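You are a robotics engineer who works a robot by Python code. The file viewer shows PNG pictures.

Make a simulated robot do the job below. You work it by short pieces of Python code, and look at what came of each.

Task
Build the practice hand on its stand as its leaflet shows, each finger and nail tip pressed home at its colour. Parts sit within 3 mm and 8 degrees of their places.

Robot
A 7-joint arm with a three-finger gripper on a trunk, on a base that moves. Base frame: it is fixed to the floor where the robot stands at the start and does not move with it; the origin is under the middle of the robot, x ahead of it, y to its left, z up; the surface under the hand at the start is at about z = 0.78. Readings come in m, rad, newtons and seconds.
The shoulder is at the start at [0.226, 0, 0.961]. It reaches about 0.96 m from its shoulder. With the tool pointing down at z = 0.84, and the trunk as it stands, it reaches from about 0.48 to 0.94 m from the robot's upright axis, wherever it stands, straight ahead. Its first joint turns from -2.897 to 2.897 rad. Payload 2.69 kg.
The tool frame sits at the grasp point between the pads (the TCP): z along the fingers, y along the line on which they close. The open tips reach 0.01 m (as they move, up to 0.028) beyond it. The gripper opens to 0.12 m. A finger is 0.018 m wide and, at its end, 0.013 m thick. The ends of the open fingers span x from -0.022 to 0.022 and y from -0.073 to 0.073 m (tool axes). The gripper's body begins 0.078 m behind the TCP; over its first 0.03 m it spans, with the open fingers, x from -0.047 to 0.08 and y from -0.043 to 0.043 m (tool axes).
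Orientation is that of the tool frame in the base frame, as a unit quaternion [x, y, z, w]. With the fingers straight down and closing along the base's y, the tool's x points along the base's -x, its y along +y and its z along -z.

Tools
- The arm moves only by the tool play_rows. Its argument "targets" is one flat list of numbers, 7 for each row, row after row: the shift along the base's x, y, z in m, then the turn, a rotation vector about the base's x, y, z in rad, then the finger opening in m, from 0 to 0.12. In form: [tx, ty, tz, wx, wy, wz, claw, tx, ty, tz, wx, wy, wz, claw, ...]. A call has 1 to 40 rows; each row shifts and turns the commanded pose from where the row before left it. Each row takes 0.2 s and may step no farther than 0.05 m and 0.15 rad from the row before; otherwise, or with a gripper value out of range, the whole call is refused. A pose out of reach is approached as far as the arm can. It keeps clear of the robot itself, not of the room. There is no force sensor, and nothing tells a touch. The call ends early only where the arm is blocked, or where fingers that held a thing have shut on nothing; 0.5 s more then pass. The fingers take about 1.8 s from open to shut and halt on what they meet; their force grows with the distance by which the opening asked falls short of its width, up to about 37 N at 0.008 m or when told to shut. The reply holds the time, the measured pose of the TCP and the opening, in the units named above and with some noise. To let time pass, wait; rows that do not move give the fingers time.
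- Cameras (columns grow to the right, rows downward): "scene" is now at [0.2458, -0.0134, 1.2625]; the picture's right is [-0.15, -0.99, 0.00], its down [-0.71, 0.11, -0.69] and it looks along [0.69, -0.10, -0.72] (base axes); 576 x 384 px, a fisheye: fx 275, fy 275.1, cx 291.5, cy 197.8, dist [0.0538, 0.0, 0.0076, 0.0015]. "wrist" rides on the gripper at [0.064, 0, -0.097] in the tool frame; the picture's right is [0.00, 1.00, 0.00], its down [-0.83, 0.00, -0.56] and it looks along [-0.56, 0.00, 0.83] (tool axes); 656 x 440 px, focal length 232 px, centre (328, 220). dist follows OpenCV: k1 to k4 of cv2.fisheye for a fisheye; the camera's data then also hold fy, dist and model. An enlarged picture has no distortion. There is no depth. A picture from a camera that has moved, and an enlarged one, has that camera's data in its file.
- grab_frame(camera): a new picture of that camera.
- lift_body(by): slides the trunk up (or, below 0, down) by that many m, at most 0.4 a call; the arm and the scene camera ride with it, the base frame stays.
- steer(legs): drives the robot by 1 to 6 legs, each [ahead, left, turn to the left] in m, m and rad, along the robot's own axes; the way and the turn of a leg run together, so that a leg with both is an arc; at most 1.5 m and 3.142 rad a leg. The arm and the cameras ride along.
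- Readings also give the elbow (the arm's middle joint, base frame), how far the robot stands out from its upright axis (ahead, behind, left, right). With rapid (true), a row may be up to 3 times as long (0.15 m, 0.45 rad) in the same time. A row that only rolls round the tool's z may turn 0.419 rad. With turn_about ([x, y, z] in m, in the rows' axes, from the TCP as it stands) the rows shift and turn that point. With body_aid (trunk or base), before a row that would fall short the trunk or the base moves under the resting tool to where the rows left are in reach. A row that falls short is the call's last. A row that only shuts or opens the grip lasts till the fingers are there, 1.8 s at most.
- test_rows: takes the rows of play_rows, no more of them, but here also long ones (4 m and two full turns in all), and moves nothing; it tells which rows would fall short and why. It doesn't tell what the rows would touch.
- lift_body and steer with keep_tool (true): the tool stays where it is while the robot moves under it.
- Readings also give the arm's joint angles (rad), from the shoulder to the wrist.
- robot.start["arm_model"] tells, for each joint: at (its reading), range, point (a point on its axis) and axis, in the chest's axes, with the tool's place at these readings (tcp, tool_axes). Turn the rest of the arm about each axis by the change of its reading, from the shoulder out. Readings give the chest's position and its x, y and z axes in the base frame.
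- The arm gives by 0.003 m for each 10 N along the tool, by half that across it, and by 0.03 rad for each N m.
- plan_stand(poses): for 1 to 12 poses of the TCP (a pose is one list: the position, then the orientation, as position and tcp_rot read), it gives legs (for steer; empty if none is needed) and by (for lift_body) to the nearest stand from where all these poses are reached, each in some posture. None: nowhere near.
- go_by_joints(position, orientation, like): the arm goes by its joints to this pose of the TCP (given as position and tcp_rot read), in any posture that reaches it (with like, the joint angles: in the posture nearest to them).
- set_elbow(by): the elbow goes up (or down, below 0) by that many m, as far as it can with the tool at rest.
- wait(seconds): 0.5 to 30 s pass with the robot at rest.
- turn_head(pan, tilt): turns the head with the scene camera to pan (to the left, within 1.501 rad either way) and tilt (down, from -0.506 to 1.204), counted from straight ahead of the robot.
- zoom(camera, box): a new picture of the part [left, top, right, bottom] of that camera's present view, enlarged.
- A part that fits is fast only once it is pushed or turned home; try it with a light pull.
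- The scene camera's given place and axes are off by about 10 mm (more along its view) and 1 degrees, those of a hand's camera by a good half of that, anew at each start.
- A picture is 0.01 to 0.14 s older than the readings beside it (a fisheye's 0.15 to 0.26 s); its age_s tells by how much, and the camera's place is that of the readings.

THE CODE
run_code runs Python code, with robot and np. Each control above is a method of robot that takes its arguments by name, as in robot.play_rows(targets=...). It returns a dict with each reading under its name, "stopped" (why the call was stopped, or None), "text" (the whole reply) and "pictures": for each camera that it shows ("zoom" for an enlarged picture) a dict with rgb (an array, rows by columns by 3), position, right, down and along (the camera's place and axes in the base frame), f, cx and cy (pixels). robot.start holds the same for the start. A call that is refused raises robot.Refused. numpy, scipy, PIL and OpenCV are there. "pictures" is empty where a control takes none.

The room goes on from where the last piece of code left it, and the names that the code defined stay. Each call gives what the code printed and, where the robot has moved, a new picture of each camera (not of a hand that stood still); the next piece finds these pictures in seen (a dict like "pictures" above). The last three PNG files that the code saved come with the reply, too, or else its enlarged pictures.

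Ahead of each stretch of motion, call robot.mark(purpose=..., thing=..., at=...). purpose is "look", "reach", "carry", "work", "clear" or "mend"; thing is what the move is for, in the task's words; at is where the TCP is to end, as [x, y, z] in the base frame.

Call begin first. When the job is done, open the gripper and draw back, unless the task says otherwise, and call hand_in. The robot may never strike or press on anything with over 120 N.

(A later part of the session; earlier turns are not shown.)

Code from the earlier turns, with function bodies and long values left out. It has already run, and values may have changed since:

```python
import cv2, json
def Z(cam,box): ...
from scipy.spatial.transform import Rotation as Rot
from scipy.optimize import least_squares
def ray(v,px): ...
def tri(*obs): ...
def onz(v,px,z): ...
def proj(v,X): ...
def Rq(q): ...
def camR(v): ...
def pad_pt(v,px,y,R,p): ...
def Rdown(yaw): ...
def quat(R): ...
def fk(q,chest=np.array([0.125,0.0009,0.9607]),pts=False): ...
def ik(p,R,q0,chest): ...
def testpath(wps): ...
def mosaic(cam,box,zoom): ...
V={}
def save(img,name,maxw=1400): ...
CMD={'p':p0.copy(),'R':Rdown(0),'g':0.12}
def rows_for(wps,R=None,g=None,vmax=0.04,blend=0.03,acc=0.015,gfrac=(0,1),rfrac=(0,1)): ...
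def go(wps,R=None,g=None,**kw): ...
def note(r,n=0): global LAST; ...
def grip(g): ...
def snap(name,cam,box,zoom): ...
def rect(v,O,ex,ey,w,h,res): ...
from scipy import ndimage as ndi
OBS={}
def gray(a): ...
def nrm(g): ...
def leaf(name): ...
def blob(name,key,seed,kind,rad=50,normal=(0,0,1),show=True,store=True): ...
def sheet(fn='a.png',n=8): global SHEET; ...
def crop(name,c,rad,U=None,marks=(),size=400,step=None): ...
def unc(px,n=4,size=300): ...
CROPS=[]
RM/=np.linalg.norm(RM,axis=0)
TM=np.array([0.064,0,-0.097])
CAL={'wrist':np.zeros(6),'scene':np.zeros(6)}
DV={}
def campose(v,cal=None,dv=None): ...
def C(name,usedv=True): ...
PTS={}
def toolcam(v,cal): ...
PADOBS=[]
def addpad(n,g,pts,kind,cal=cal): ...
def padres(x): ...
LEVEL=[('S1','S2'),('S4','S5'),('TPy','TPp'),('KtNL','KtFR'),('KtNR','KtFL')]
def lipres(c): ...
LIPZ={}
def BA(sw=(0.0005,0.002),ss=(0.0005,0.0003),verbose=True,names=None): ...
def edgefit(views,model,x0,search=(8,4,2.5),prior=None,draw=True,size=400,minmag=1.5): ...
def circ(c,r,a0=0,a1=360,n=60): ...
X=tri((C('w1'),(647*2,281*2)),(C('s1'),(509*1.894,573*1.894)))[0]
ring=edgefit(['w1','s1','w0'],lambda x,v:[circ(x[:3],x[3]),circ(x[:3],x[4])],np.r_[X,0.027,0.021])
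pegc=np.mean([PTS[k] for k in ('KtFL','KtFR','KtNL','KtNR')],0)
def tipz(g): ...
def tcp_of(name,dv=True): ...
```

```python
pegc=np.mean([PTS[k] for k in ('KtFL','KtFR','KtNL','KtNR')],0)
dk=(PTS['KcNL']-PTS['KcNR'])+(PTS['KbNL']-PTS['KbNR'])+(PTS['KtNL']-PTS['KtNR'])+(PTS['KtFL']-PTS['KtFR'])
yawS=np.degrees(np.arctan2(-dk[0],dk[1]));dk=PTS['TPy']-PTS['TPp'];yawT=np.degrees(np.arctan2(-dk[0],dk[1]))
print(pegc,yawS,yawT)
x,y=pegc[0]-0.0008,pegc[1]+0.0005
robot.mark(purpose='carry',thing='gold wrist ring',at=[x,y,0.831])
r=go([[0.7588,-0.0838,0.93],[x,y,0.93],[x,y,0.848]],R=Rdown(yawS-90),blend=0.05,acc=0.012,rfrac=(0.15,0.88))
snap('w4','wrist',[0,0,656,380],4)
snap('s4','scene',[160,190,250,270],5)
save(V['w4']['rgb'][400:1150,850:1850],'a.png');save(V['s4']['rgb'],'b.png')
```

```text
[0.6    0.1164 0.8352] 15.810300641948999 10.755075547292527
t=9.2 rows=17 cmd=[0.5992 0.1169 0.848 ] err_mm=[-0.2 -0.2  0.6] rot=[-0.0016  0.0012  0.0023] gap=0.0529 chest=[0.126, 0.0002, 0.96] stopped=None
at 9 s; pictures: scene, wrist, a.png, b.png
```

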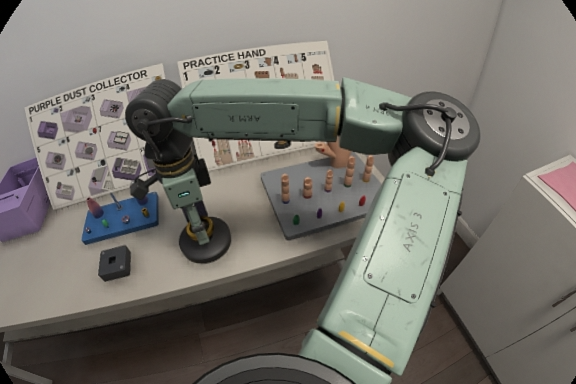

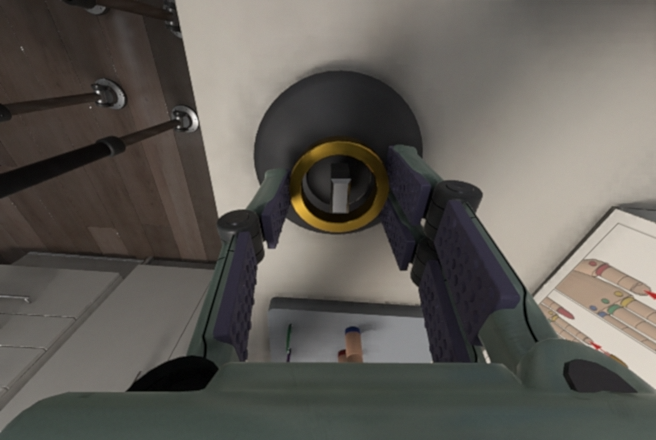

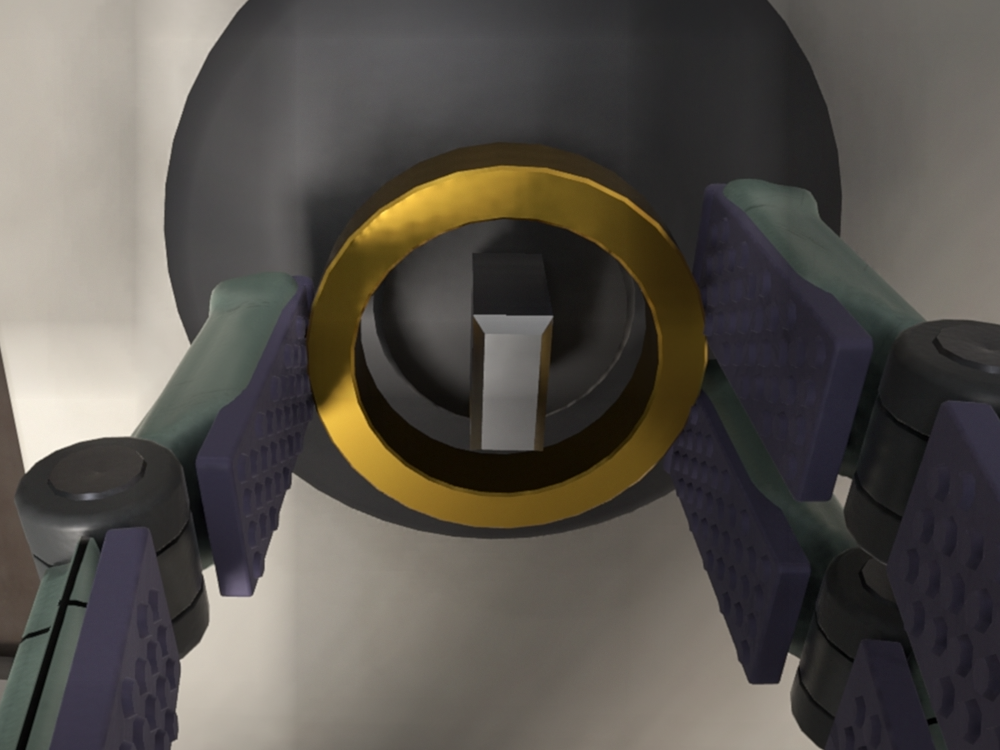

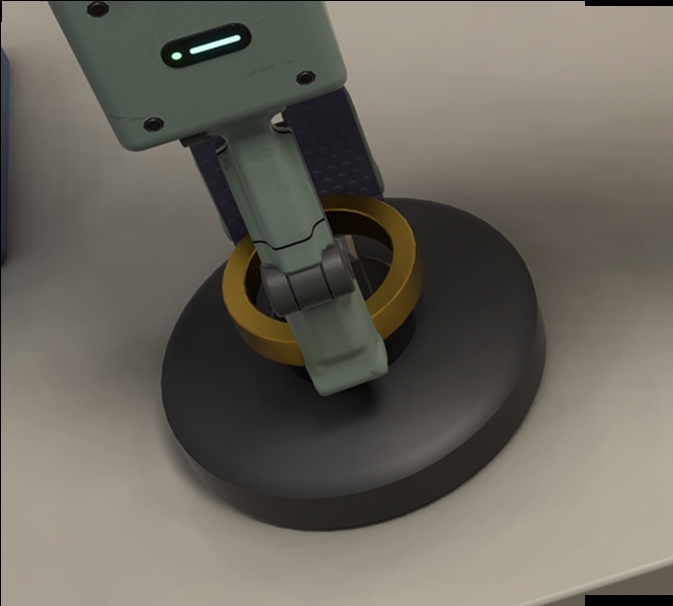

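```python
print(leaf('w4'))
def frame(yaw):
    a=np.radians(yaw);return np.array([np.cos(a),np.sin(a),0]),np.array([-np.sin(a),np.cos(a),0]),np.array([0,0,1.])
def seg(a,b,n=12,m=0.12):
    t=np.linspace(m,1-m,n)[:,None];return np.array(a)*(1-t)+np.array(b)*t
def rectm(c,yaw,hn,hl,sides=(0,1,2,3)):
    n,l,_=frame(yaw);K=[c-hn*n+hl*l,c-hn*n-hl*l,c+hn*n-hl*l,c+hn*n+hl*l]   # near, right, far, left
    return [seg(K[i],K[(i+1)%4]) for i in sides]
OBS.setdefault('w4',{})
for k,p in dict(KtNL=(484.5,333.5),KtFL=(541,334),KtNR=(481,449),KtFR=(534,449.5),KcNL=(473,315),KbNL=(473,253.5)).items(): OBS['w4'][k]=np.array(p)+[850,400]
# the commanded pose is as good a guide as the noisy reading: average the two
def blendpose(v,w=0.6):
    if v['cam']!='wrist' or 'raw' in v: return
    v['raw']=(v['position'].copy(),camR(v));Rc=v['cmd']['R']@RM;tc=v['cmd']['p']+v['cmd']['R']@TM
    R=Rot.from_rotvec(w*Rot.from_matrix(Rc@v['raw'][1].T).as_rotvec()).as_matrix()@v['raw'][1]
    v.update(position=w*tc+(1-w)*v['raw'][0],R=R,right=R[:,0],down=R[:,1],along=R[:,2])
for n in ('w1','w2','w3','w4'): blendpose(V[n])
BA()
pegc=np.mean([PTS[k] for k in ('KtFL','KtFR','KtNL','KtNR')],0);print('peg',pegc)
for n in ('w0','w1','w2','w4'):
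    p,R=tcp_of(n);print(n,((p-V[n]['cmd']['p'])*1000).round(2),(Rot.from_matrix(R@V[n]['cmd']['R'].T).as_rotvec()*1000).round(1))
x0=np.r_[CMD['p']-[0,0,0.019],0.027,0.0208]
ring4=edgefit(['w4','s4'],lambda x,v:[circ(x[:3],x[3]),circ(x[:3],x[4])],x0)
print('ring - peg',(ring4[:3]-pegc)*1000)
base=edgefit(['w4','s1','w0'],lambda x,v:[circ(x[:3],x[3],*{'wrist':(-60,60) if v['position'][2]>1.1 else (20,190),'scene':(-40,80)}[v['cam']])],np.r_[pegc[:2],0.798,0.056],search=(20,8,3))
sheet(n=3)
```

```text
0
wrist [-5.88  4.04  5.7  -1.3   4.   -4.84] sd [0.25 0.46 0.67 1.95 1.72 0.84]
scene [ 3.2   8.61 17.51  5.34 -5.75 10.46] sd [0.94 1.07 1.03 1.56 1.32 1.14]
w0 91 rms 0.12 max 0.64 KtNR dv [-0.21 -0.16 -0.07 -1.23  0.13 -2.98]
s0 88 rms 0.09 max 0.38 L136 dv [ 0.01  0.06  0.06 -0.07  0.05 -0.01]
w1 42 rms 0.09 max 0.3 L29 dv [ 1.07  0.11  0.24  1.12 -0.23  0.23]
s1 82 rms 0.11 max 0.6 KtNR dv [-0.01 -0.07 -0.1   0.07 -0.05  0.01]
w2 2 rms 0.08 max 0.14 ring dv [-0.13  0.27  0.16  1.59 -0.57 -0.84]
w4 6 rms 0.12 max 0.27 KtFR dv [-0.52 -0.21 -0.29  0.31  0.79 -0.3 ]
lip rms 0.75 {'w0': array([0.12  , 0.0099, 0.0003]), 'w1': array([0.075 , 0.0243, 0.0004])}
peg [0.5999 0.1167 0.8361]
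w0 [0.71 0.21 1.3 ] [-1.9 -1.1  2. ]
w1 [ 1.23 -0.24  0.31] [ 1.9 -0.1  1.2]
w2 [ 0.64 -0.29  0.18] [ 2.3 -1.2  0.2]
w4 [-0.25  0.    0.29] [-0.6  1.   2.6]
fit [599.32 117.41 830.68  26.78  20.35] med res 0.49 n 191
ring - peg [-0.5489  0.7372 -5.4523]
fit [600.01 116.84 795.35  55.13] med res 0.17 n 179
at 9 s; pictures: a.png
```

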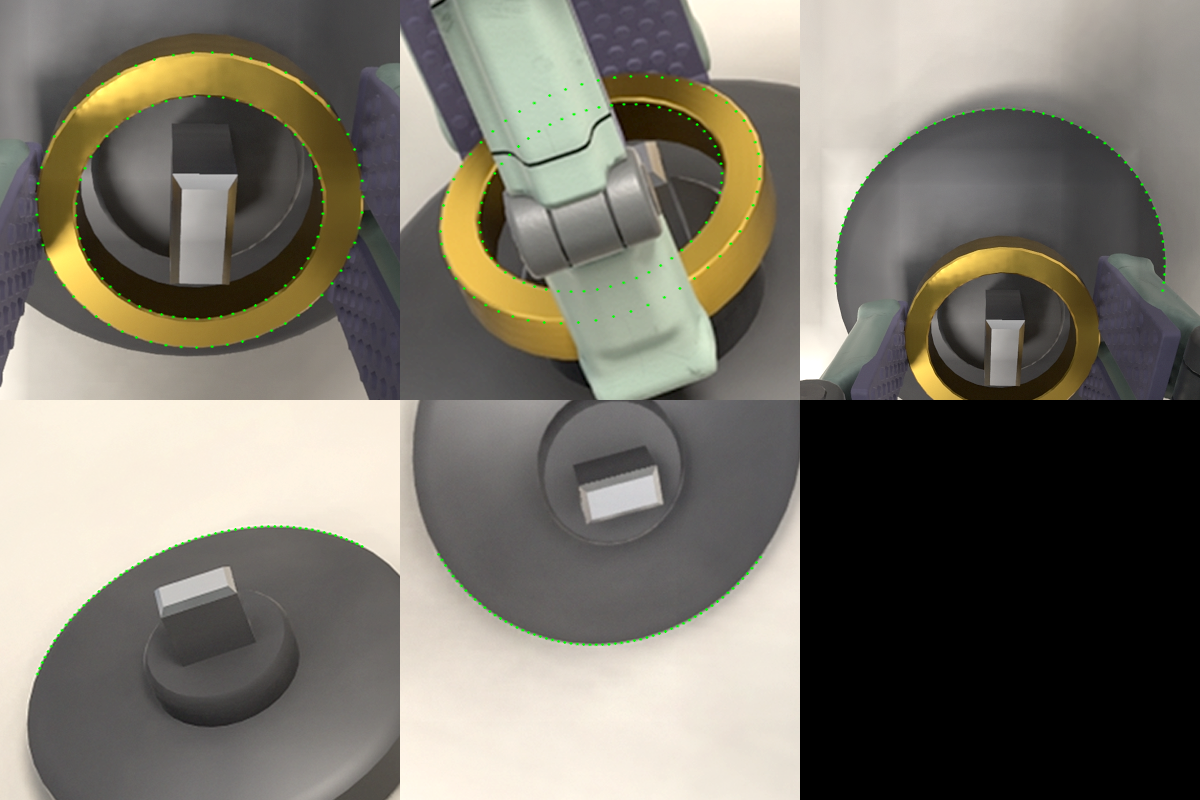

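```python
x,y=CMD['p'][0]+0.0006,CMD['p'][1]-0.0004
robot.mark(purpose='carry',thing='gold wrist ring',at=[x,y,0.826])
r=go([[x,y,0.845],[x,y,0.826]],vmax=0.005,acc=0.003)
snap('w5','wrist',[230,50,450,260],4)
snap('s5','scene',[160,190,250,270],5)
save(V['w5']['rgb'],'a.png');save(V['s5']['rgb'],'b.png')
```

```text
t=10.8 rows=6 cmd=[0.5998 0.1165 0.826 ] err_mm=[-0.5 -1.   3.4] rot=[-0.0028 -0.0004  0.0023] gap=0.0529 chest=[0.1257, 0.0001, 0.9602] stopped=None
at 11 s; pictures: scene, wrist, a.png, b.png
```

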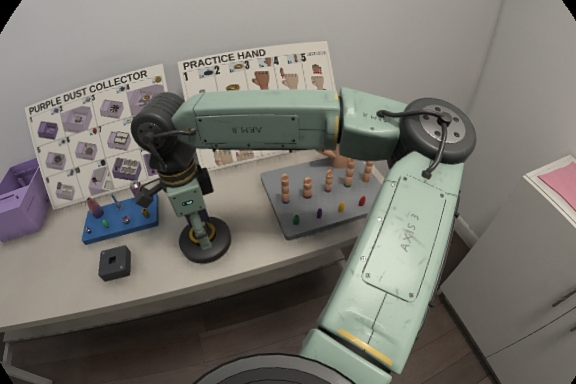

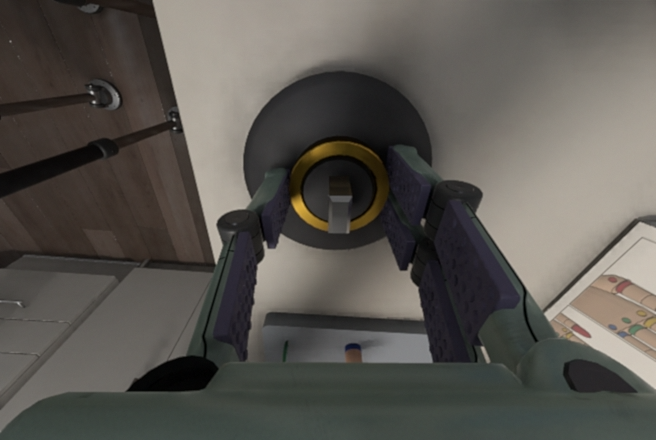

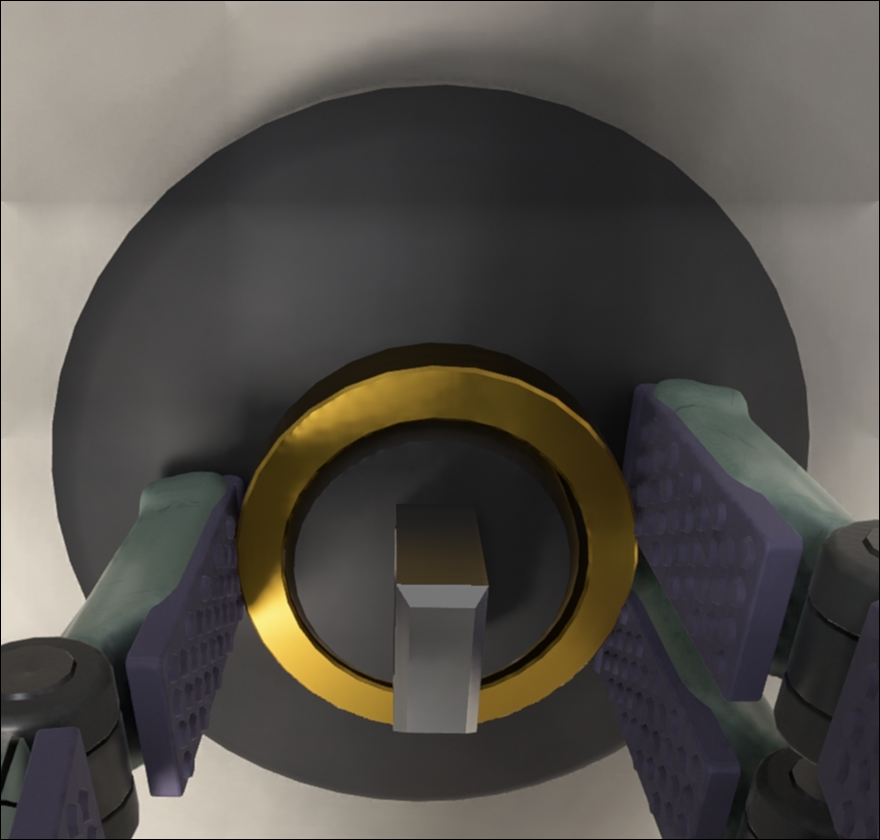

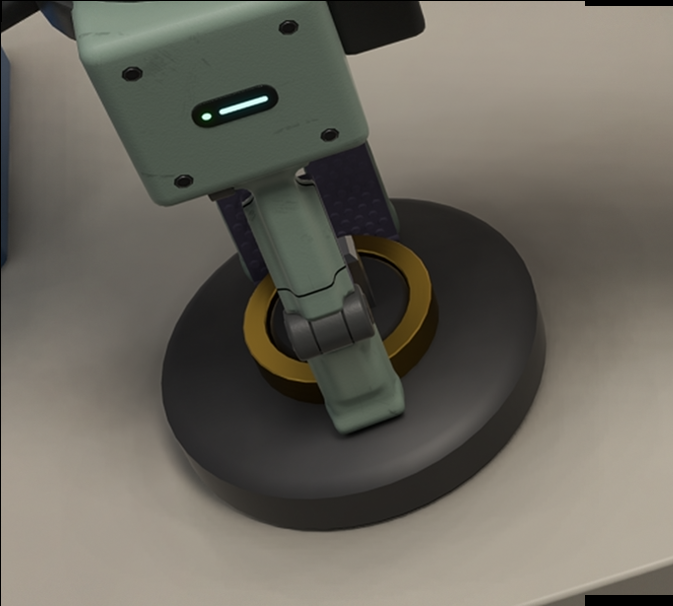

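```python
OBS['w5']={k:np.array(p,float) for k,p in dict(KtNL=(410,607),KtFL=(475,607.5),KtNR=(406,731.5),KtFR=(466,732),KcNL=(396.5,584),KbNL=(396.5,504)).items()}
pc=np.mean([PTS['TP'+k] for k in 'ygbp'],0)
robot.mark(purpose='clear',thing='gold wrist ring',at=[x,y,0.89])
grip(0.068)
robot.mark(purpose='reach',thing='palm of the practice hand',at=[pc[0],pc[1],0.912])
r=go([[x,y,0.97],[pc[0],pc[1],0.99],[pc[0],pc[1],0.962]],R=Rdown(yawT-90),g=0.05,blend=0.07,acc=0.012,gfrac=(0.3,0.9),rfrac=(0.2,0.9))
blendpose(snap('w6','wrist',[0,0,656,380],4))
snap('s6','scene',[280,80,400,230],5)
save(V['w6']['rgb'],'a.png',1312);save(V['s6']['rgb'],'b.png')
```

```text
t=11.6 rows=1 cmd=[0.5998 0.1165 0.826 ] err_mm=[-0.3  0.7  2.1] rot=[-0.0008 -0.0044  0.0023] gap=0.0681 chest=[0.1259, 0.0002, 0.9599] stopped=None
t=15.2 rows=16 cmd=[ 0.7867 -0.2209  0.962 ] err_mm=[ 0.1 -0.1  2.3] rot=[-0.0028 -0.0003 -0.0008] gap=0.0508 chest=[0.126, 0.0002, 0.9605] stopped=None
at 15 s; pictures: scene, wrist, a.png, b.png
```

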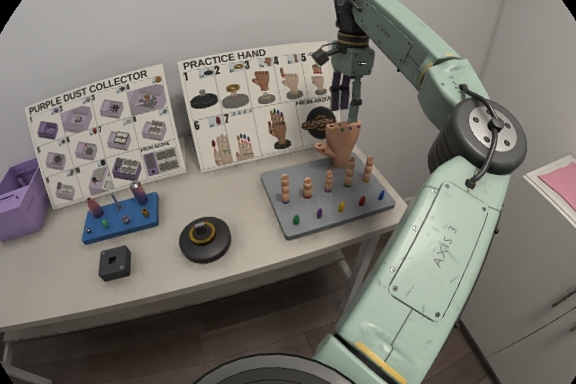

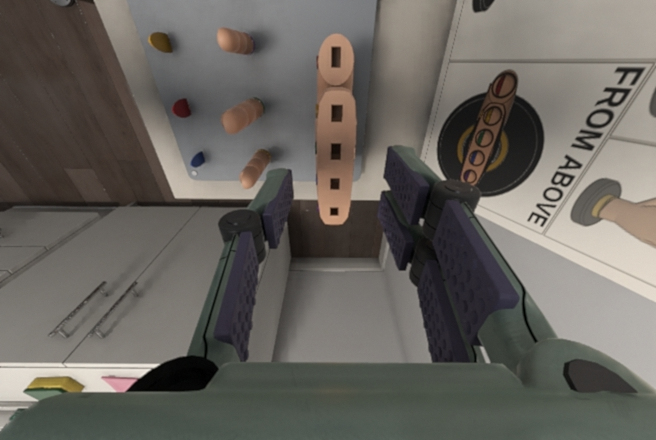

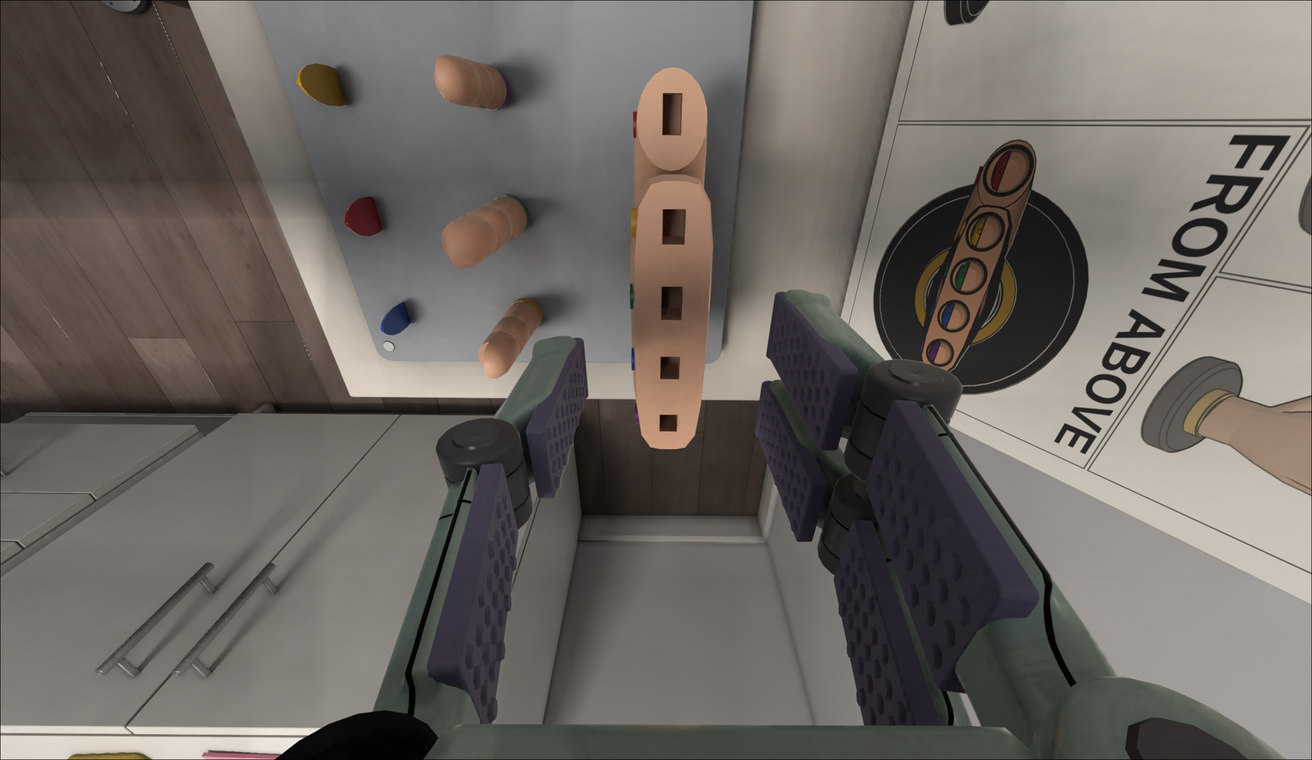

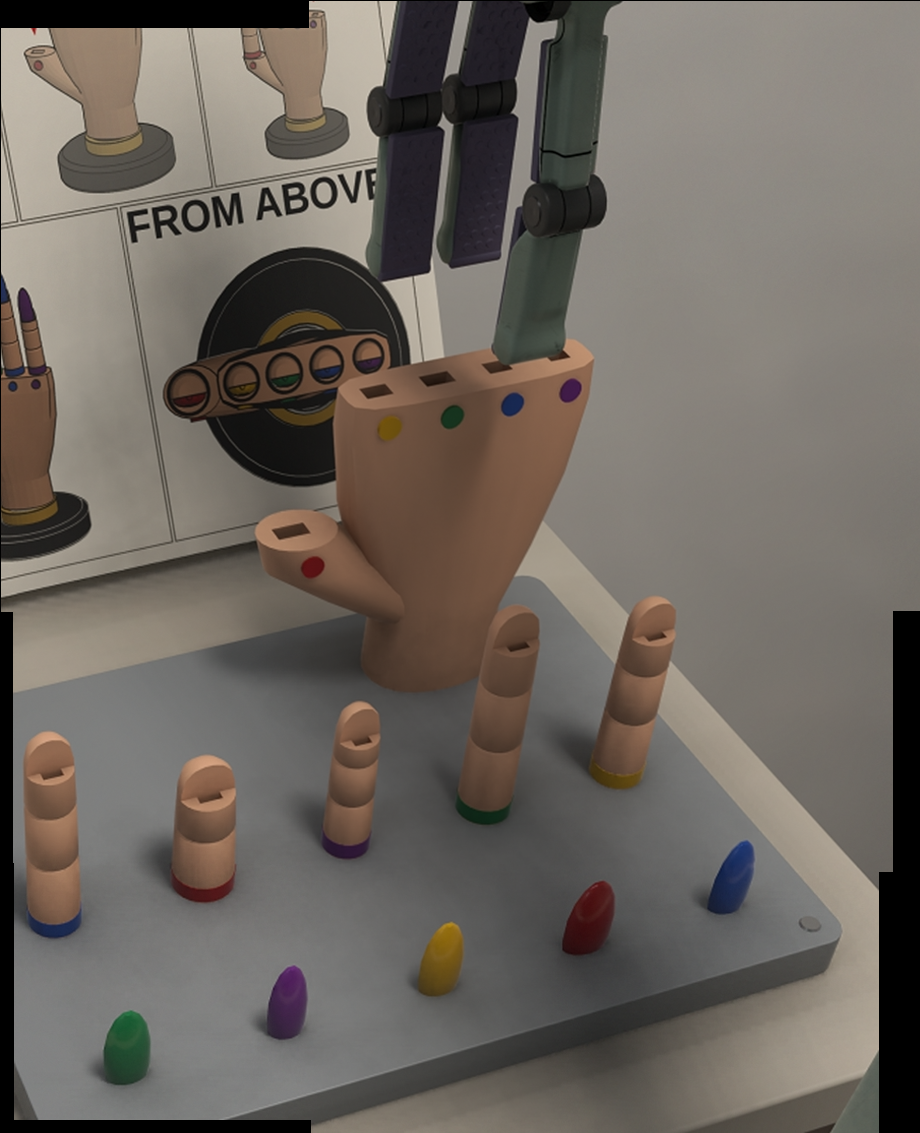

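```python
print(leaf('w6'),leaf('s6'))
for k in 'ygbpr': blob('w6','TP'+k,proj(C('w6'),PTS['TP'+k]),'hole',55)
for k in 'ygr': blob('s6','TP'+k,proj(C('s6'),PTS['TP'+k]),'hole',25)
blob('w6','S2',(388.5*2,346.5*2),'bright',25)
SHEET=[]
BA()
for n in ('w0','w1','w2','w4','w5','w6'):
    p,R=tcp_of(n);print(n,((p-V[n]['cmd']['p'])*1000).round(2),(Rot.from_matrix(R@V[n]['cmd']['R'].T).as_rotvec()*1000).round(1))
for k in PTS:
    if k[0]!='L': print(k,PTS[k])
blendpose(snap('w6z','wrist',[135,15,285,200],6));DV['w6z']=DV['w6']
pc=np.mean([PTS['TP'+k] for k in 'ygbp'],0);dk=PTS['TPy']-PTS['TPp'];yawT=np.degrees(np.arctan2(-dk[0],dk[1]));print(pc,yawT)
nT,lT,ez=frame(yawT)
SOCK={}
for k in 'ygbpr':
    x=edgefit(['w1','w6'],lambda x,v:rectm(x[:3],np.degrees(x[5]),x[3],x[4]),np.r_[PTS['TP'+k],0.003,0.0045,np.radians(yawT)],search=(14,6,2.5),draw=False);SOCK[k]=x[3:5]
    print(k,((x[:3]-pc)@nT*1000).round(2),((x[:3]-pc)@lT*1000).round(2),((x[2]-pc[2])*1000).round(2))
def ell(c,yaw,a,b,a0,a1,n=30):
    nn,ll,_=frame(yaw);t=np.radians(np.linspace(a0,a1,n))[:,None];return np.array(c)+a*np.cos(t)*nn+b*np.sin(t)*ll
ZT=PTS['S1'][2]-0.001
ims_=[rect(C(n),np.r_[pc[:2],ZT]+0.04*nT+0.04*lT,-lT,-nT,0.08,0.08,0.0002) for n in ('s6','w1','w2')]
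for im in ims_: cv2.drawMarker(im,(200,200),(0,255,0),cv2.MARKER_CROSS,400,1)
# leaflet top view, rectified on the true leaflet plane
LX=np.array([PTS[k] for k in PTS if k[0]=='L']);lc=LX.mean(0);ln=np.linalg.svd(LX-lc)[2][2];ln*=-np.sign(ln[0]);le=np.cross([0,0,1],ln);le/=np.linalg.norm(le);ld=np.cross(le,ln)
ld*=-np.sign(ld[2]);o,d=ray(C('w6'),(970*2,290*2));X=o+d*((lc-o)@ln)/(d@ln)
save(rect(C('w6'),X-0.08*le-0.055*ld,le,ld,0.14,0.11,0.00015),'b.png')
save(np.hstack(ims_),'a.png');save(V['w6z']['rgb'],'c.png')
```

```text
23 31
wrist [-5.65  3.66  5.64 -4.39  2.41 -4.67] sd [0.18 0.43 0.66 1.43 1.24 0.8 ]
scene [ 2.54  9.86 18.17  7.28 -5.16 11.6 ] sd [0.75 0.88 0.92 1.13 1.03 0.92]
w0 91 rms 0.12 max 0.6 KtFR dv [-0.23 -0.1  -0.57 -0.1   1.51 -3.31]
s0 93 rms 0.1 max 0.37 L136 dv [ 0.03 -0.    0.08 -0.08  0.09 -0.01]
w1 42 rms 0.1 max 0.3 L29 dv [0.84 0.01 0.09 2.11 0.97 0.41]
s1 85 rms 0.13 max 0.68 KtNR dv [ 0.04 -0.1  -0.11  0.07 -0.03 -0.03]
w2 2 rms 0.09 max 0.16 ring dv [-0.23  0.34  0.15  1.87 -0.49 -0.91]
w4 6 rms 0.16 max 0.32 KbNL dv [-0.27 -0.15 -0.34  0.39  1.81 -0.19]
w5 6 rms 0.2 max 0.44 KtNL dv [-0.37 -0.14 -0.08 -0.36 -1.65 -0.74]
w6 29 rms 0.09 max 0.36 L54 dv [ 0.38  0.04  0.89 -2.63  1.41 -0.3 ]
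s6 27 rms 0.12 max 0.3 L136 dv [-0.06  0.09 -0.02  0.02 -0.07  0.04]
lip rms 0.77 {'w0': array([0.12  , 0.0099, 0.0003]), 'w1': array([0.075 , 0.0243, 0.0004])}
w0 [0.57 0.35 0.72] [-0.8  0.3  1.7]
w1 [ 0.88 -0.23  0.12] [2.9 1.1 1.3]
w2 [ 0.53 -0.2   0.17] [ 2.5 -1.1  0.2]
w4 [-0.09  0.08  0.21] [-0.5  2.   2.7]
w5 [0.18 0.66 3.64] [-1.8 -0.   5.3]
w6 [ 0.24 -0.33  1.66] [-3.5  2.   1.3]
KbNL [0.5927 0.125  0.8119]
KbNR [0.5981 0.1059 0.812 ]
KcNL [0.5926 0.125  0.8337]
KcNR [0.5979 0.1057 0.8338]
KtFL [0.6012 0.1258 0.8359]
KtFR [0.6058 0.1095 0.836 ]
KtNL [0.5944 0.124  0.8361]
KtNR [0.5989 0.1077 0.8362]
S1 [ 0.7745 -0.024   0.7944]
S2 [ 0.6327 -0.3057  0.7944]
S3 [0.7546 0.2596 0.7946]
S4 [0.5384 0.2898 0.8035]
S5 [0.5768 0.3458 0.8036]
TPb [ 0.7881 -0.2315  0.9138]
TPg [ 0.7841 -0.2098  0.9139]
TPp [ 0.7922 -0.2531  0.9138]
TPr [ 0.775  -0.1616  0.8657]
TPy [ 0.78   -0.1882  0.9138]
ring [ 0.7592 -0.0835  0.8048]
[ 0.7861 -0.2207  0.9138] 10.635982916017413
fit [ 780.   -188.17  913.82    3.23    4.63  187.37] med res 0.07 n 96
y 0.01 33.05 -0.02
fit [ 784.08 -209.83  913.83    3.22    5.23  185.42] med res 0.06 n 96
g 0.01 11.01 -0.01
fit [ 788.14 -231.49  913.82    3.22    4.13  180.22] med res 0.09 n 96
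b 0.01 -11.03 -0.03
fit [ 792.2  -253.13  913.84    3.2     3.59  187.94] med res 0.07 n 96
p 0.01 -33.05 -0.0
fit [ 774.99 -161.6   865.63    3.22    5.84  188.42] med res 0.08 n 96
r -0.01 60.09 -48.21
at 15 s; pictures: b.png, a.png, c.png
```

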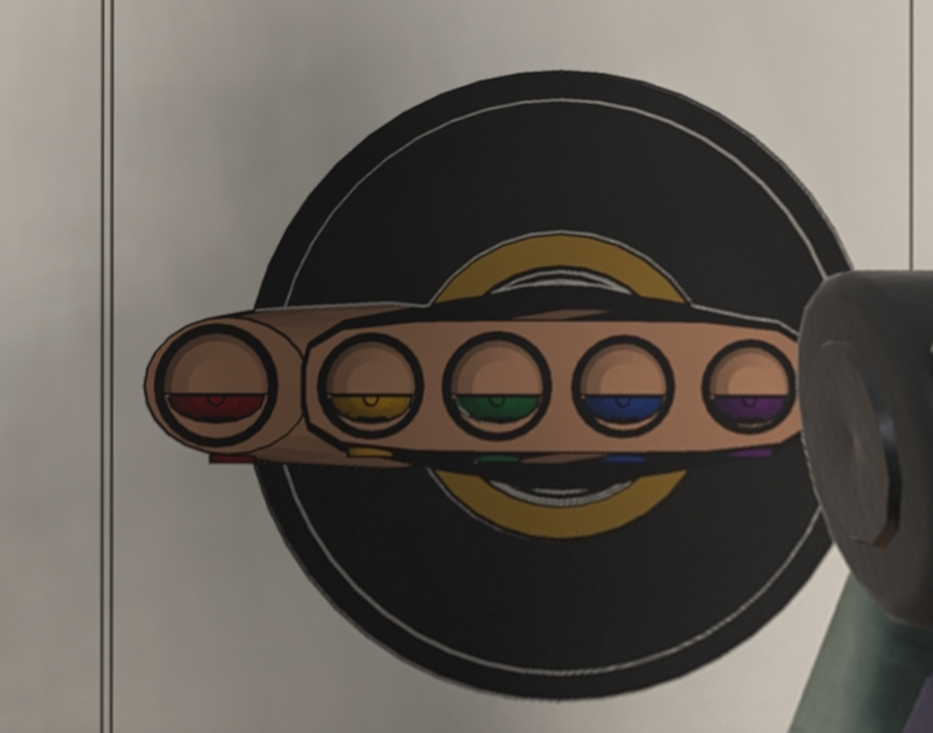

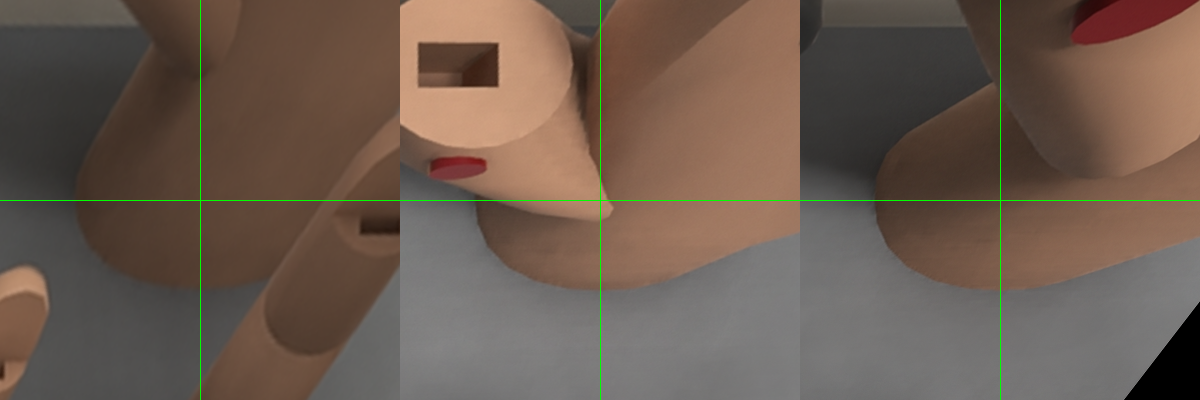

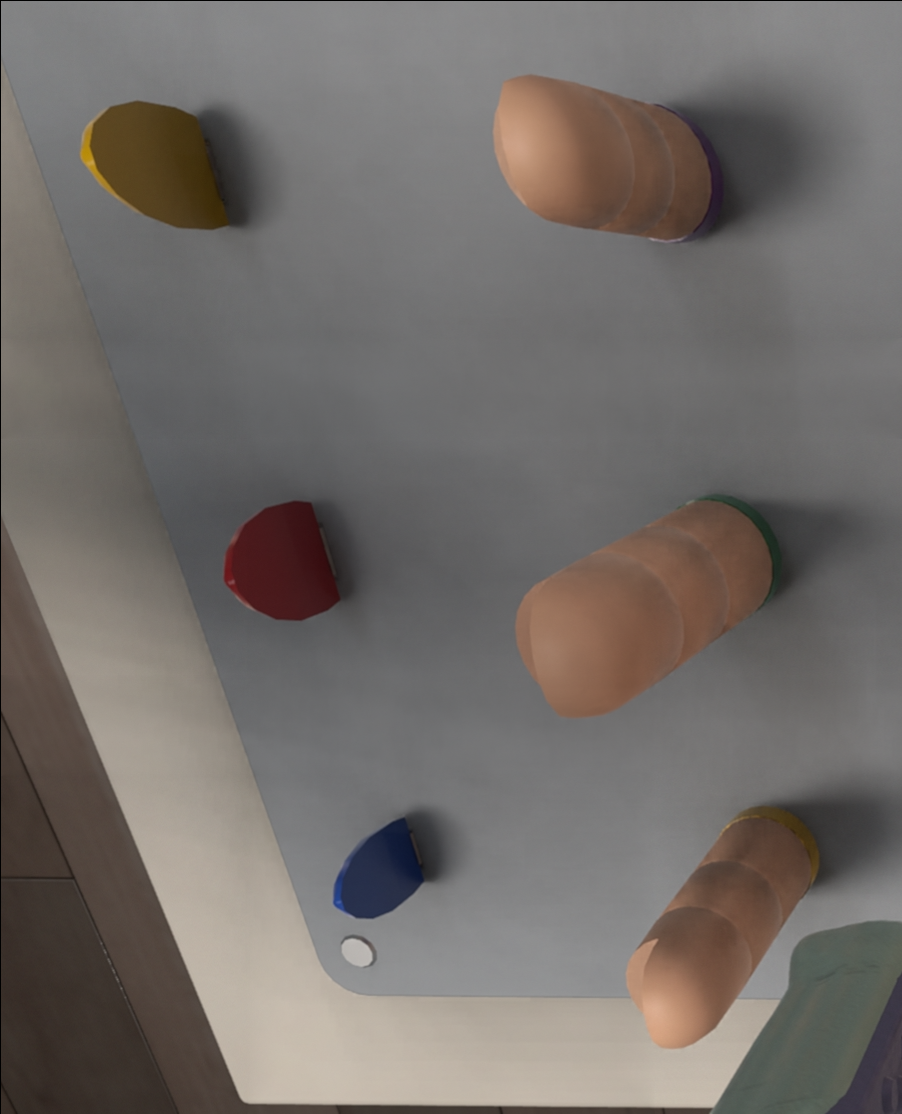

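```python
robot.mark(purpose='reach',thing='palm of the practice hand',at=[pc[0],pc[1],0.9165])
r=go([[pc[0]-0.0002,pc[1]+0.0002,0.9165]],R=Rdown(yawT-90),acc=0.008)
r=grip(0.012)
blendpose(snap('w7','wrist',[230,20,450,330],4))
snap('s7','scene',[290,90,390,190],5)
save(V['w7']['rgb'],'a.png',700);save(V['s7']['rgb'],'b.png')
```

```text
t=16.4 rows=4 cmd=[ 0.7859 -0.2205  0.9165] err_mm=[-1.8 -0.3  2.4] rot=[-0.0041 -0.0018  0.0013] gap=0.0508 chest=[0.126, 0.0002, 0.9605] stopped=None
t=17.6 rows=1 cmd=[ 0.7859 -0.2205  0.9165] err_mm=[-1.9 -0.5  2.5] rot=[-0.0041 -0.0018  0.0013] gap=0.0279 chest=[0.126, 0.0002, 0.9605] stopped=None
at 18 s; pictures: scene, wrist, a.png, b.png
```

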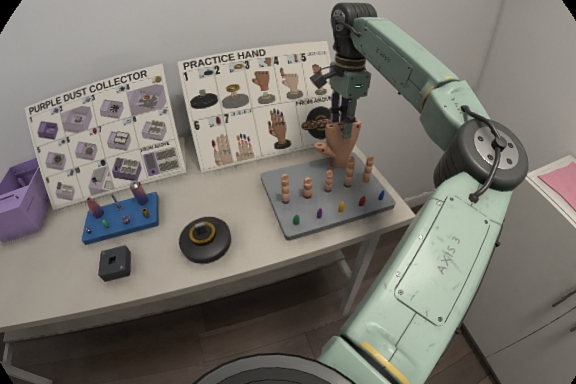

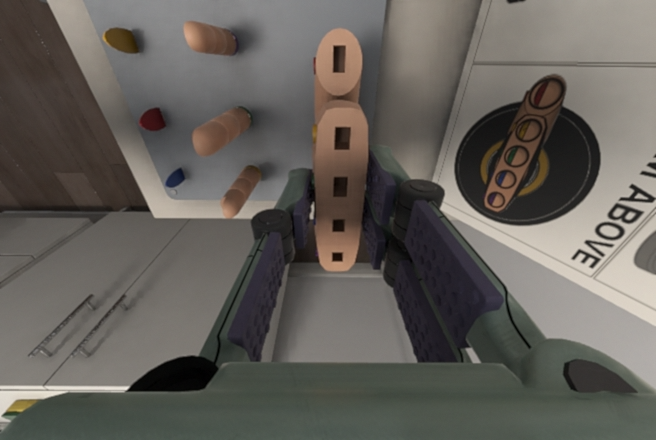

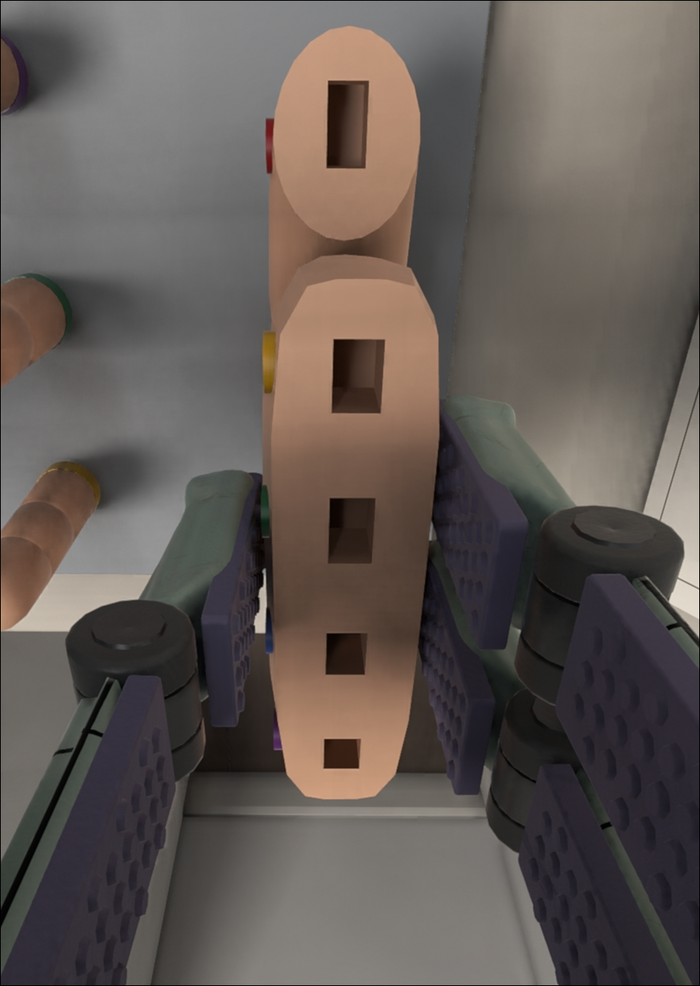

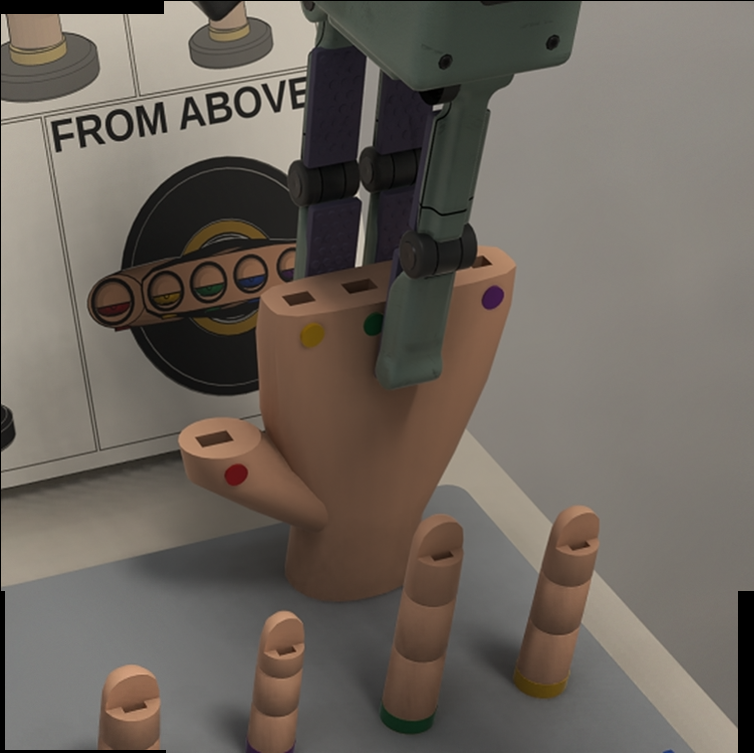

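```python
CMD['p']=CMD['p']+np.array([-0.0005,-0.0003,0.0022])   # the aim was re-based when the ring was let go
pegc=np.mean([PTS[k] for k in ('KtFL','KtFR','KtNL','KtNR')],0)
xk=edgefit(['w4','w5','s1'],lambda x,v:rectm(x[:3],np.degrees(x[5]),x[3],x[4]),np.r_[pegc,0.0035,0.0085,np.radians(yawS)],search=(4,2.5),draw=False);yawS=np.degrees(xk[5]);print(yawS)
a=CMD['p'].copy();x,y=pegc[:2]
robot.mark(purpose='carry',thing='palm of the practice hand',at=[x,y,0.937])
r=go([[a[0],a[1],1.04],[x,y,1.03],[x,y,0.969]],R=Rdown(yawS-90),blend=0.06,acc=0.007,vmax=0.035,rfrac=(0.2,0.85))
blendpose(snap('w8','wrist',[230,20,450,330],4),0.4)
snap('s8','scene',[140,150,250,270],5)
save(V['w8']['rgb'],'a.png',700);save(V['s8']['rgb'],'b.png')
```

```text
fit [600.09 116.73 836.18   3.54   8.54 269.19] med res 0.2 n 142
15.42355733831178
t=22.0 rows=20 cmd=[0.6001 0.1168 0.969 ] err_mm=[-0.1  1.6 -2.5] rot=[-0.0056 -0.0008  0.0046] gap=0.0279 chest=[0.1266, 0.001, 0.9609] stopped=None
at 22 s; pictures: scene, wrist, a.png, b.png
```

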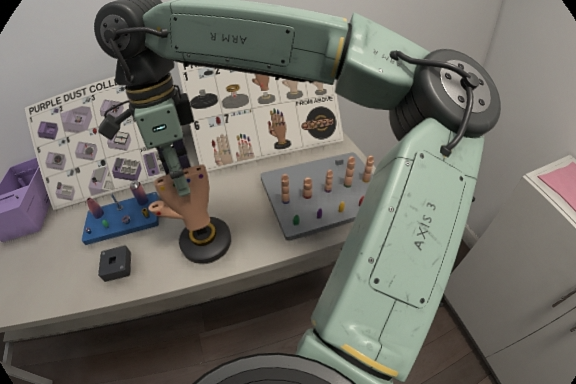

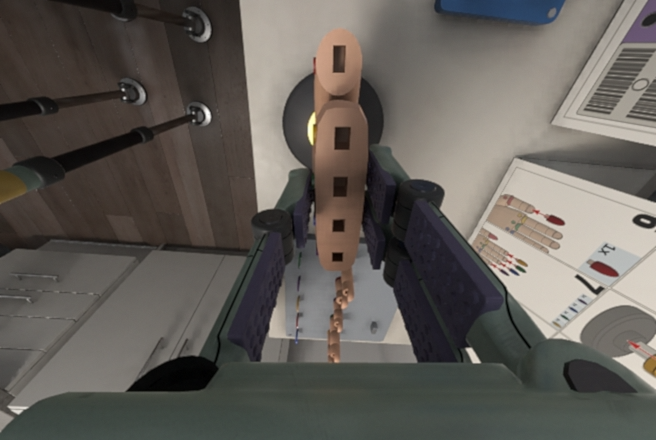

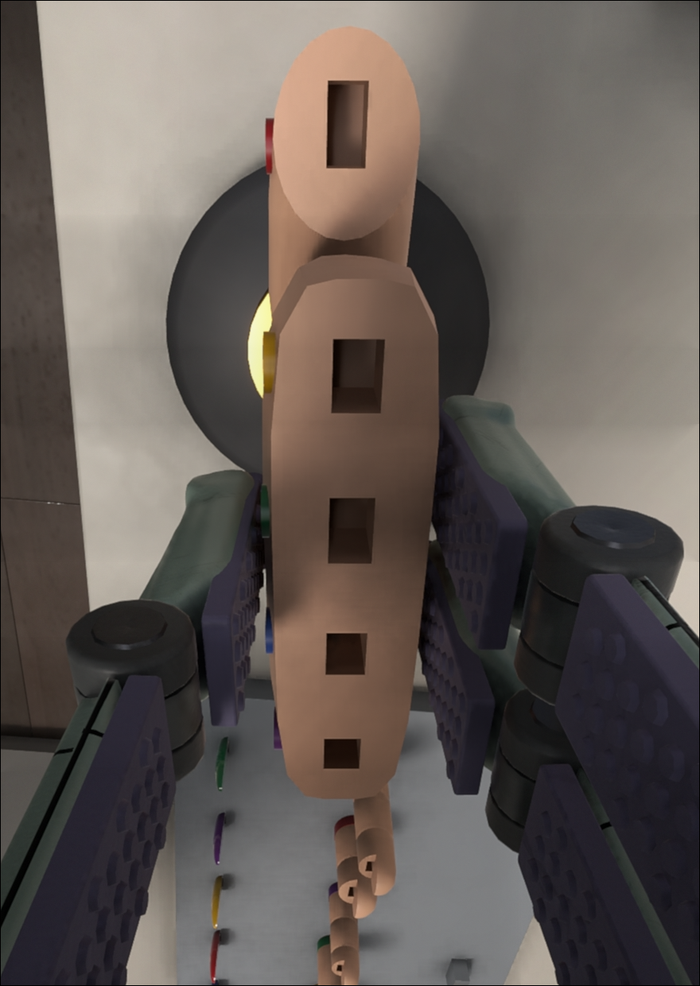

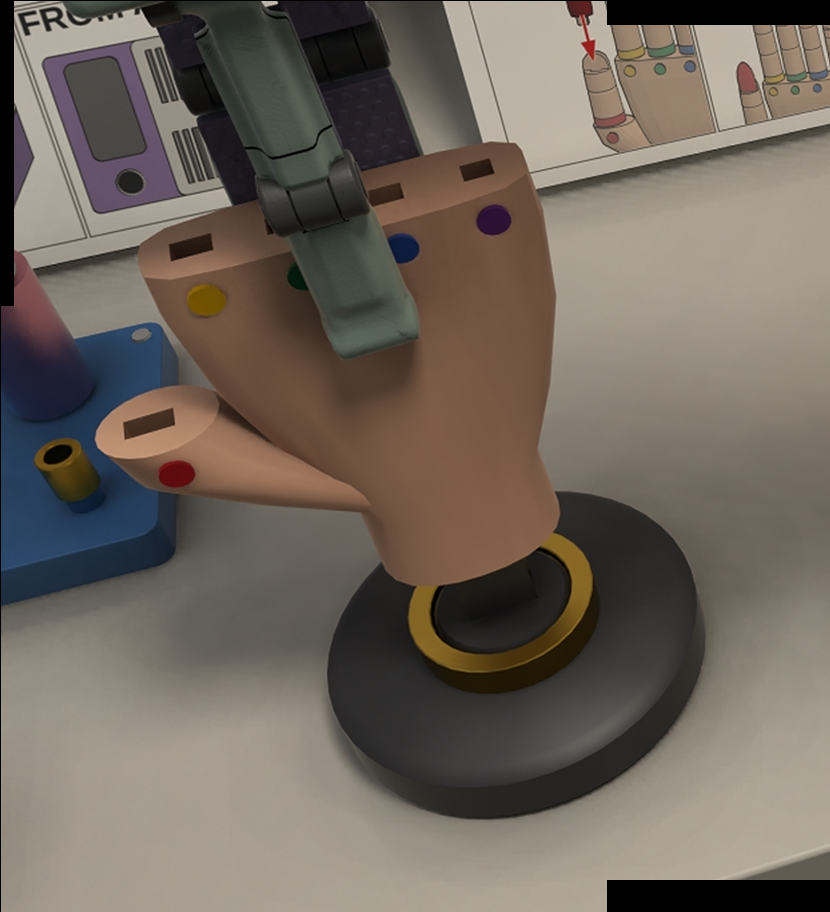

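```python
def find_edges(v,P,sr,minmag):
    p=proj(v,P);t=np.gradient(p,axis=0);t/=np.linalg.norm(t,axis=1)[:,None]+1e-12;nn=np.c_[-t[:,1],t[:,0]]
    s=np.arange(-sr-2,sr+2.01,0.25);pr=0
    for o in (-1,0,1):
        q=(p[:,None]+nn[:,None]*s[None,:,None]+t[:,None]*o-0.5)
        pr=pr+np.stack([ndi.map_coordinates(v['rgb'][...,c],[q[...,1],q[...,0]],order=1,output=np.float32,mode='nearest') for c in range(3)],-1)/3
    g=np.linalg.norm(ndi.gaussian_filter1d(pr,3,axis=1,order=1,mode='nearest'),axis=2)*4
    g=g[:,8:-8];s=s[8:-8];k=g.argmax(1);H,W=v['rgb'].shape[:2]
    ok=(k>0)&(k<len(s)-1)&(g.max(1)>minmag)&(p[:,0]>sr+3)&(p[:,1]>sr+3)&(p[:,0]<W-sr-3)&(p[:,1]<H-sr-3);k=k.clip(1,len(s)-2);ii=np.arange(len(k))
    a,b,c=g[ii,k-1],g[ii,k],g[ii,k+1];off=s[k]+0.25*(0.5*(a-c)/(a-2*b+c-1e-9)).clip(-1,1)
    return p+nn*off[:,None],nn,ok
def fit(views,model,x0,free=(),search=(10,5,2.5),prior=None,draw=True,size=400,minmag=1.0,pts=None,quiet=False):
    """edge fit of a model, with the poses of the views in 'free' refined too"""
    x0=np.array(x0,float);m=len(x0);x=np.concatenate([x0]+[DV.get(n,np.zeros(6)) for n in free])
    def cams(x):
        for i,n in enumerate(free): DV[n]=x[m+6*i:m+6*i+6].copy()
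        return [dict(C(n),name=n) for n in views]
    for sr in search:
        T=[find_edges(v,P,sr,minmag) for v in cams(x) for P in model(x[:m],v)] if sr else None
        def f(x):
            r=[];i=0
            for v in cams(x):
                n=v['name']
                if sr:
                    for P in model(x[:m],v):
                        q,nn,ok=T[i];i+=1;r.append((((proj(v,P)-q)*nn).sum(1))[ok])
                ks=[k for k in OBS.get(n,{}) if k in PTS]
                if n in free and ks: r.append(2*(proj(v,[PTS[k] for k in ks])-[OBS[n][k] for k in ks]).ravel())
                if pts:
                    for X,px in pts(x[:m],v): r.append(3*(proj(v,X)-px))
            if prior is not None: r.append(0.5*(x[:m]-x0)/np.array(prior))
            for n in free:
                s=(0.001,0.003) if V[n]['cam']=='wrist' else (0.0008,0.0002)
                r+=[0.5*DV[n][:3]/s[0],0.5*DV[n][3:]/s[1]]
            return np.concatenate(r)
        so=least_squares(f,x,x_scale=1e-3,loss='cauchy' if sr else 'soft_l1',f_scale=max(0.5,sr/5));x=so.x
    vs=cams(x)
    if draw:
        for v in vs:
            Ps=[proj(v,P) for P in model(x[:m],v)]
            if not Ps: continue
            al=np.vstack(Ps);c=(al.max(0)+al.min(0))/2;rad=np.ptp(al,axis=0).max()*0.56+5
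            im=crop(v['name'],c,rad,size=size);_,o,U=CROPS[-1]
            for p in al: cv2.circle(im,tuple(int(t*16) for t in (p-o)*U-0.5),10,(0,255,0),-1,cv2.LINE_AA,4)
    if not quiet:
        sd=np.sqrt(np.diag(np.linalg.pinv(so.jac.T@so.jac)))*0.5
        print('fit',(x[:m]*1000).round(2),'sd',(sd[:m]*1000).round(2),'med',np.median(np.abs(so.fun)).round(2),'n',len(so.fun),{n:(DV[n]*1000).round(1) for n in free})
    return x[:m]
def standarc(x,v):
    d=x[:2]-v['position'][:2];a=np.degrees(np.arctan2(d[1],d[0]))
    if v['cam']=='scene' or v['position'][2]>1.15 and v['position'][0]<0.53: return [circ(x[:3],x[3],a-60,a+60,30)]
    return [circ(x[:3],x[3],-10,70,25),circ(x[:3],x[3],140,230,25)]
SHEET=[]
base=fit(['w4','w5','s1','w0'],standarc,np.r_[xk[:2],0.7954,0.055],draw=False)
blendpose(snap('w8','wrist',[230,0,656,380],4),0.4)
snap('s8','scene',[90,130,300,290],5)
print(leaf('w8'),leaf('s8'))
def track_scene(name,keys=('S1','S2','S3','S4','S5')):
    v=V[name]
    for k in keys:
        ref='s1' if k in OBS['s1'] else 's0';p=proj(C(name),PTS[k]);H,W=v['rgb'].shape[:2]
        if not(40<p[0]<W-40 and 40<p[1]<H-40): continue
        s=V[ref]['f']/v['f'];q=OBS[ref][k]-0.5
        t=cv2.warpAffine(gray(V[ref]['rgb']),np.array([[s,0,q[0]-s*24],[0,s,q[1]-s*24]]),(49,49),flags=cv2.INTER_CUBIC|cv2.WARP_INVERSE_MAP)
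        c=np.round(p).astype(int);im=gray(v['rgb'])[c[1]-36:c[1]+37,c[0]-36:c[0]+37]
        m=cv2.matchTemplate(im,t,cv2.TM_CCOEFF_NORMED);j,i=np.unravel_index(m.argmax(),m.shape)
        if m.max()<0.9 or min(i,j)<1 or max(i,j)>23: continue
        sub=lambda a,b,c:0.5*(a-c)/(a-2*b+c)
        OBS.setdefault(name,{})[k]=c+np.array([i-12+sub(*m[j,i-1:i+2]),j-12+sub(*m[j-1:j+2,i])])+0.5
track_scene('s8');print([k for k in OBS['s8'] if k[0]=='S'])
OFFS=dict(y=(0.03305,0.1203),g=(0.01102,0.1203),b=(-0.01102,0.1203),p=(-0.03305,0.1203),r=(0.0601,0.1203-0.0482))
def place(x,P): return np.asarray(P)@(Rot.from_rotvec([x[3],x[4],0])*Rot.from_euler('z',x[5])).as_matrix().T+x[:3]
def sockc(k): return np.array([0,OFFS[k][0],OFFS[k][1]])
def palmm(x,v,keys='ygbpr'):
    if v['cam']=='wrist': return [place(x,P) for k in keys for P in rectm(sockc(k),0,*SOCK[k])]
    return [place(x,P) for k in keys if k in 'ypr' for P in rectm(sockc(k),0,*SOCK[k])]+[place(x,ell([0,0,0],0,0.018,0.025,110,250))]
xt=fit(['w6','w1','s6'],palmm,np.r_[pc[:2],pc[2]-0.1203,0,0,np.radians(yawT)],search=(4,2.5),draw=False)
fit(['w8','s8'],lambda x,v:standarc(base,v),[],free=['w8','s8'],search=(0,8,3),draw=False)
p8,R8=tcp_of('w8');print('tcp-cmd',(p8-CMD['p'])*1000,Rot.from_matrix(R8@CMD['R'].T).as_rotvec()*1000)
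xp=fit(['w8','s8'],palmm,np.r_[p8-[0,0,0.1247],0,0,np.radians(yawS)],search=(20,10,5,2.5),draw=False)
xp=fit(['w8','s8'],lambda x,v:palmm(x,v)+standarc(base,v),xp,free=['w8','s8'],search=(4,2.5),size=600)
print('palm - peg',(xp[:3]-xk[:3])*1000,'tilt',xp[3:5],'yaw',np.degrees(xp[5])-yawS)
sheet()
```

```text
fit [600.12 116.81 795.5   55.14] sd [0.02 0.04 0.08 0.04] med 0.25 n 136 {}
29 27
['S3', 'S4', 'S5']
fit [ 786.02 -220.67  793.54   -0.2     0.71  185.43] sd [0.05 0.03 0.01 0.25 0.42 0.27] med 0.1 n 646 {}
fit [] sd [] med 0.17 n 195 {'w8': array([ 0.9,  1.2,  0.2, -3.1,  3.6, -0.4]), 's8': array([ 0. ,  0. ,  0.1, -0. ,  0. ,  0. ])}
tcp-cmd [ 0.312   1.6995 -1.174 ] [-4.0648  2.4609  5.0712]
fit [599.39 117.45 844.05  -2.2   12.11 271.78] sd [0.05 0.04 0.03 0.38 0.41 0.27] med 0.29 n 410 {}
fit [599.44 117.38 844.15  -2.13  12.76 271.87] sd [0.06 0.05 0.05 0.36 0.48 0.3 ] med 0.17 n 606 {'w8': array([ 1.1,  1.1,  0.4, -2.8,  4.3, -0.4]), 's8': array([ 0.2,  0.1, -0.1, -0. , -0.1, -0.1])}
palm - peg [-0.6459  0.6477  7.9681] tilt [-0.0021  0.0128] yaw 0.15327537427071825
at 22 s; pictures: a.png
```

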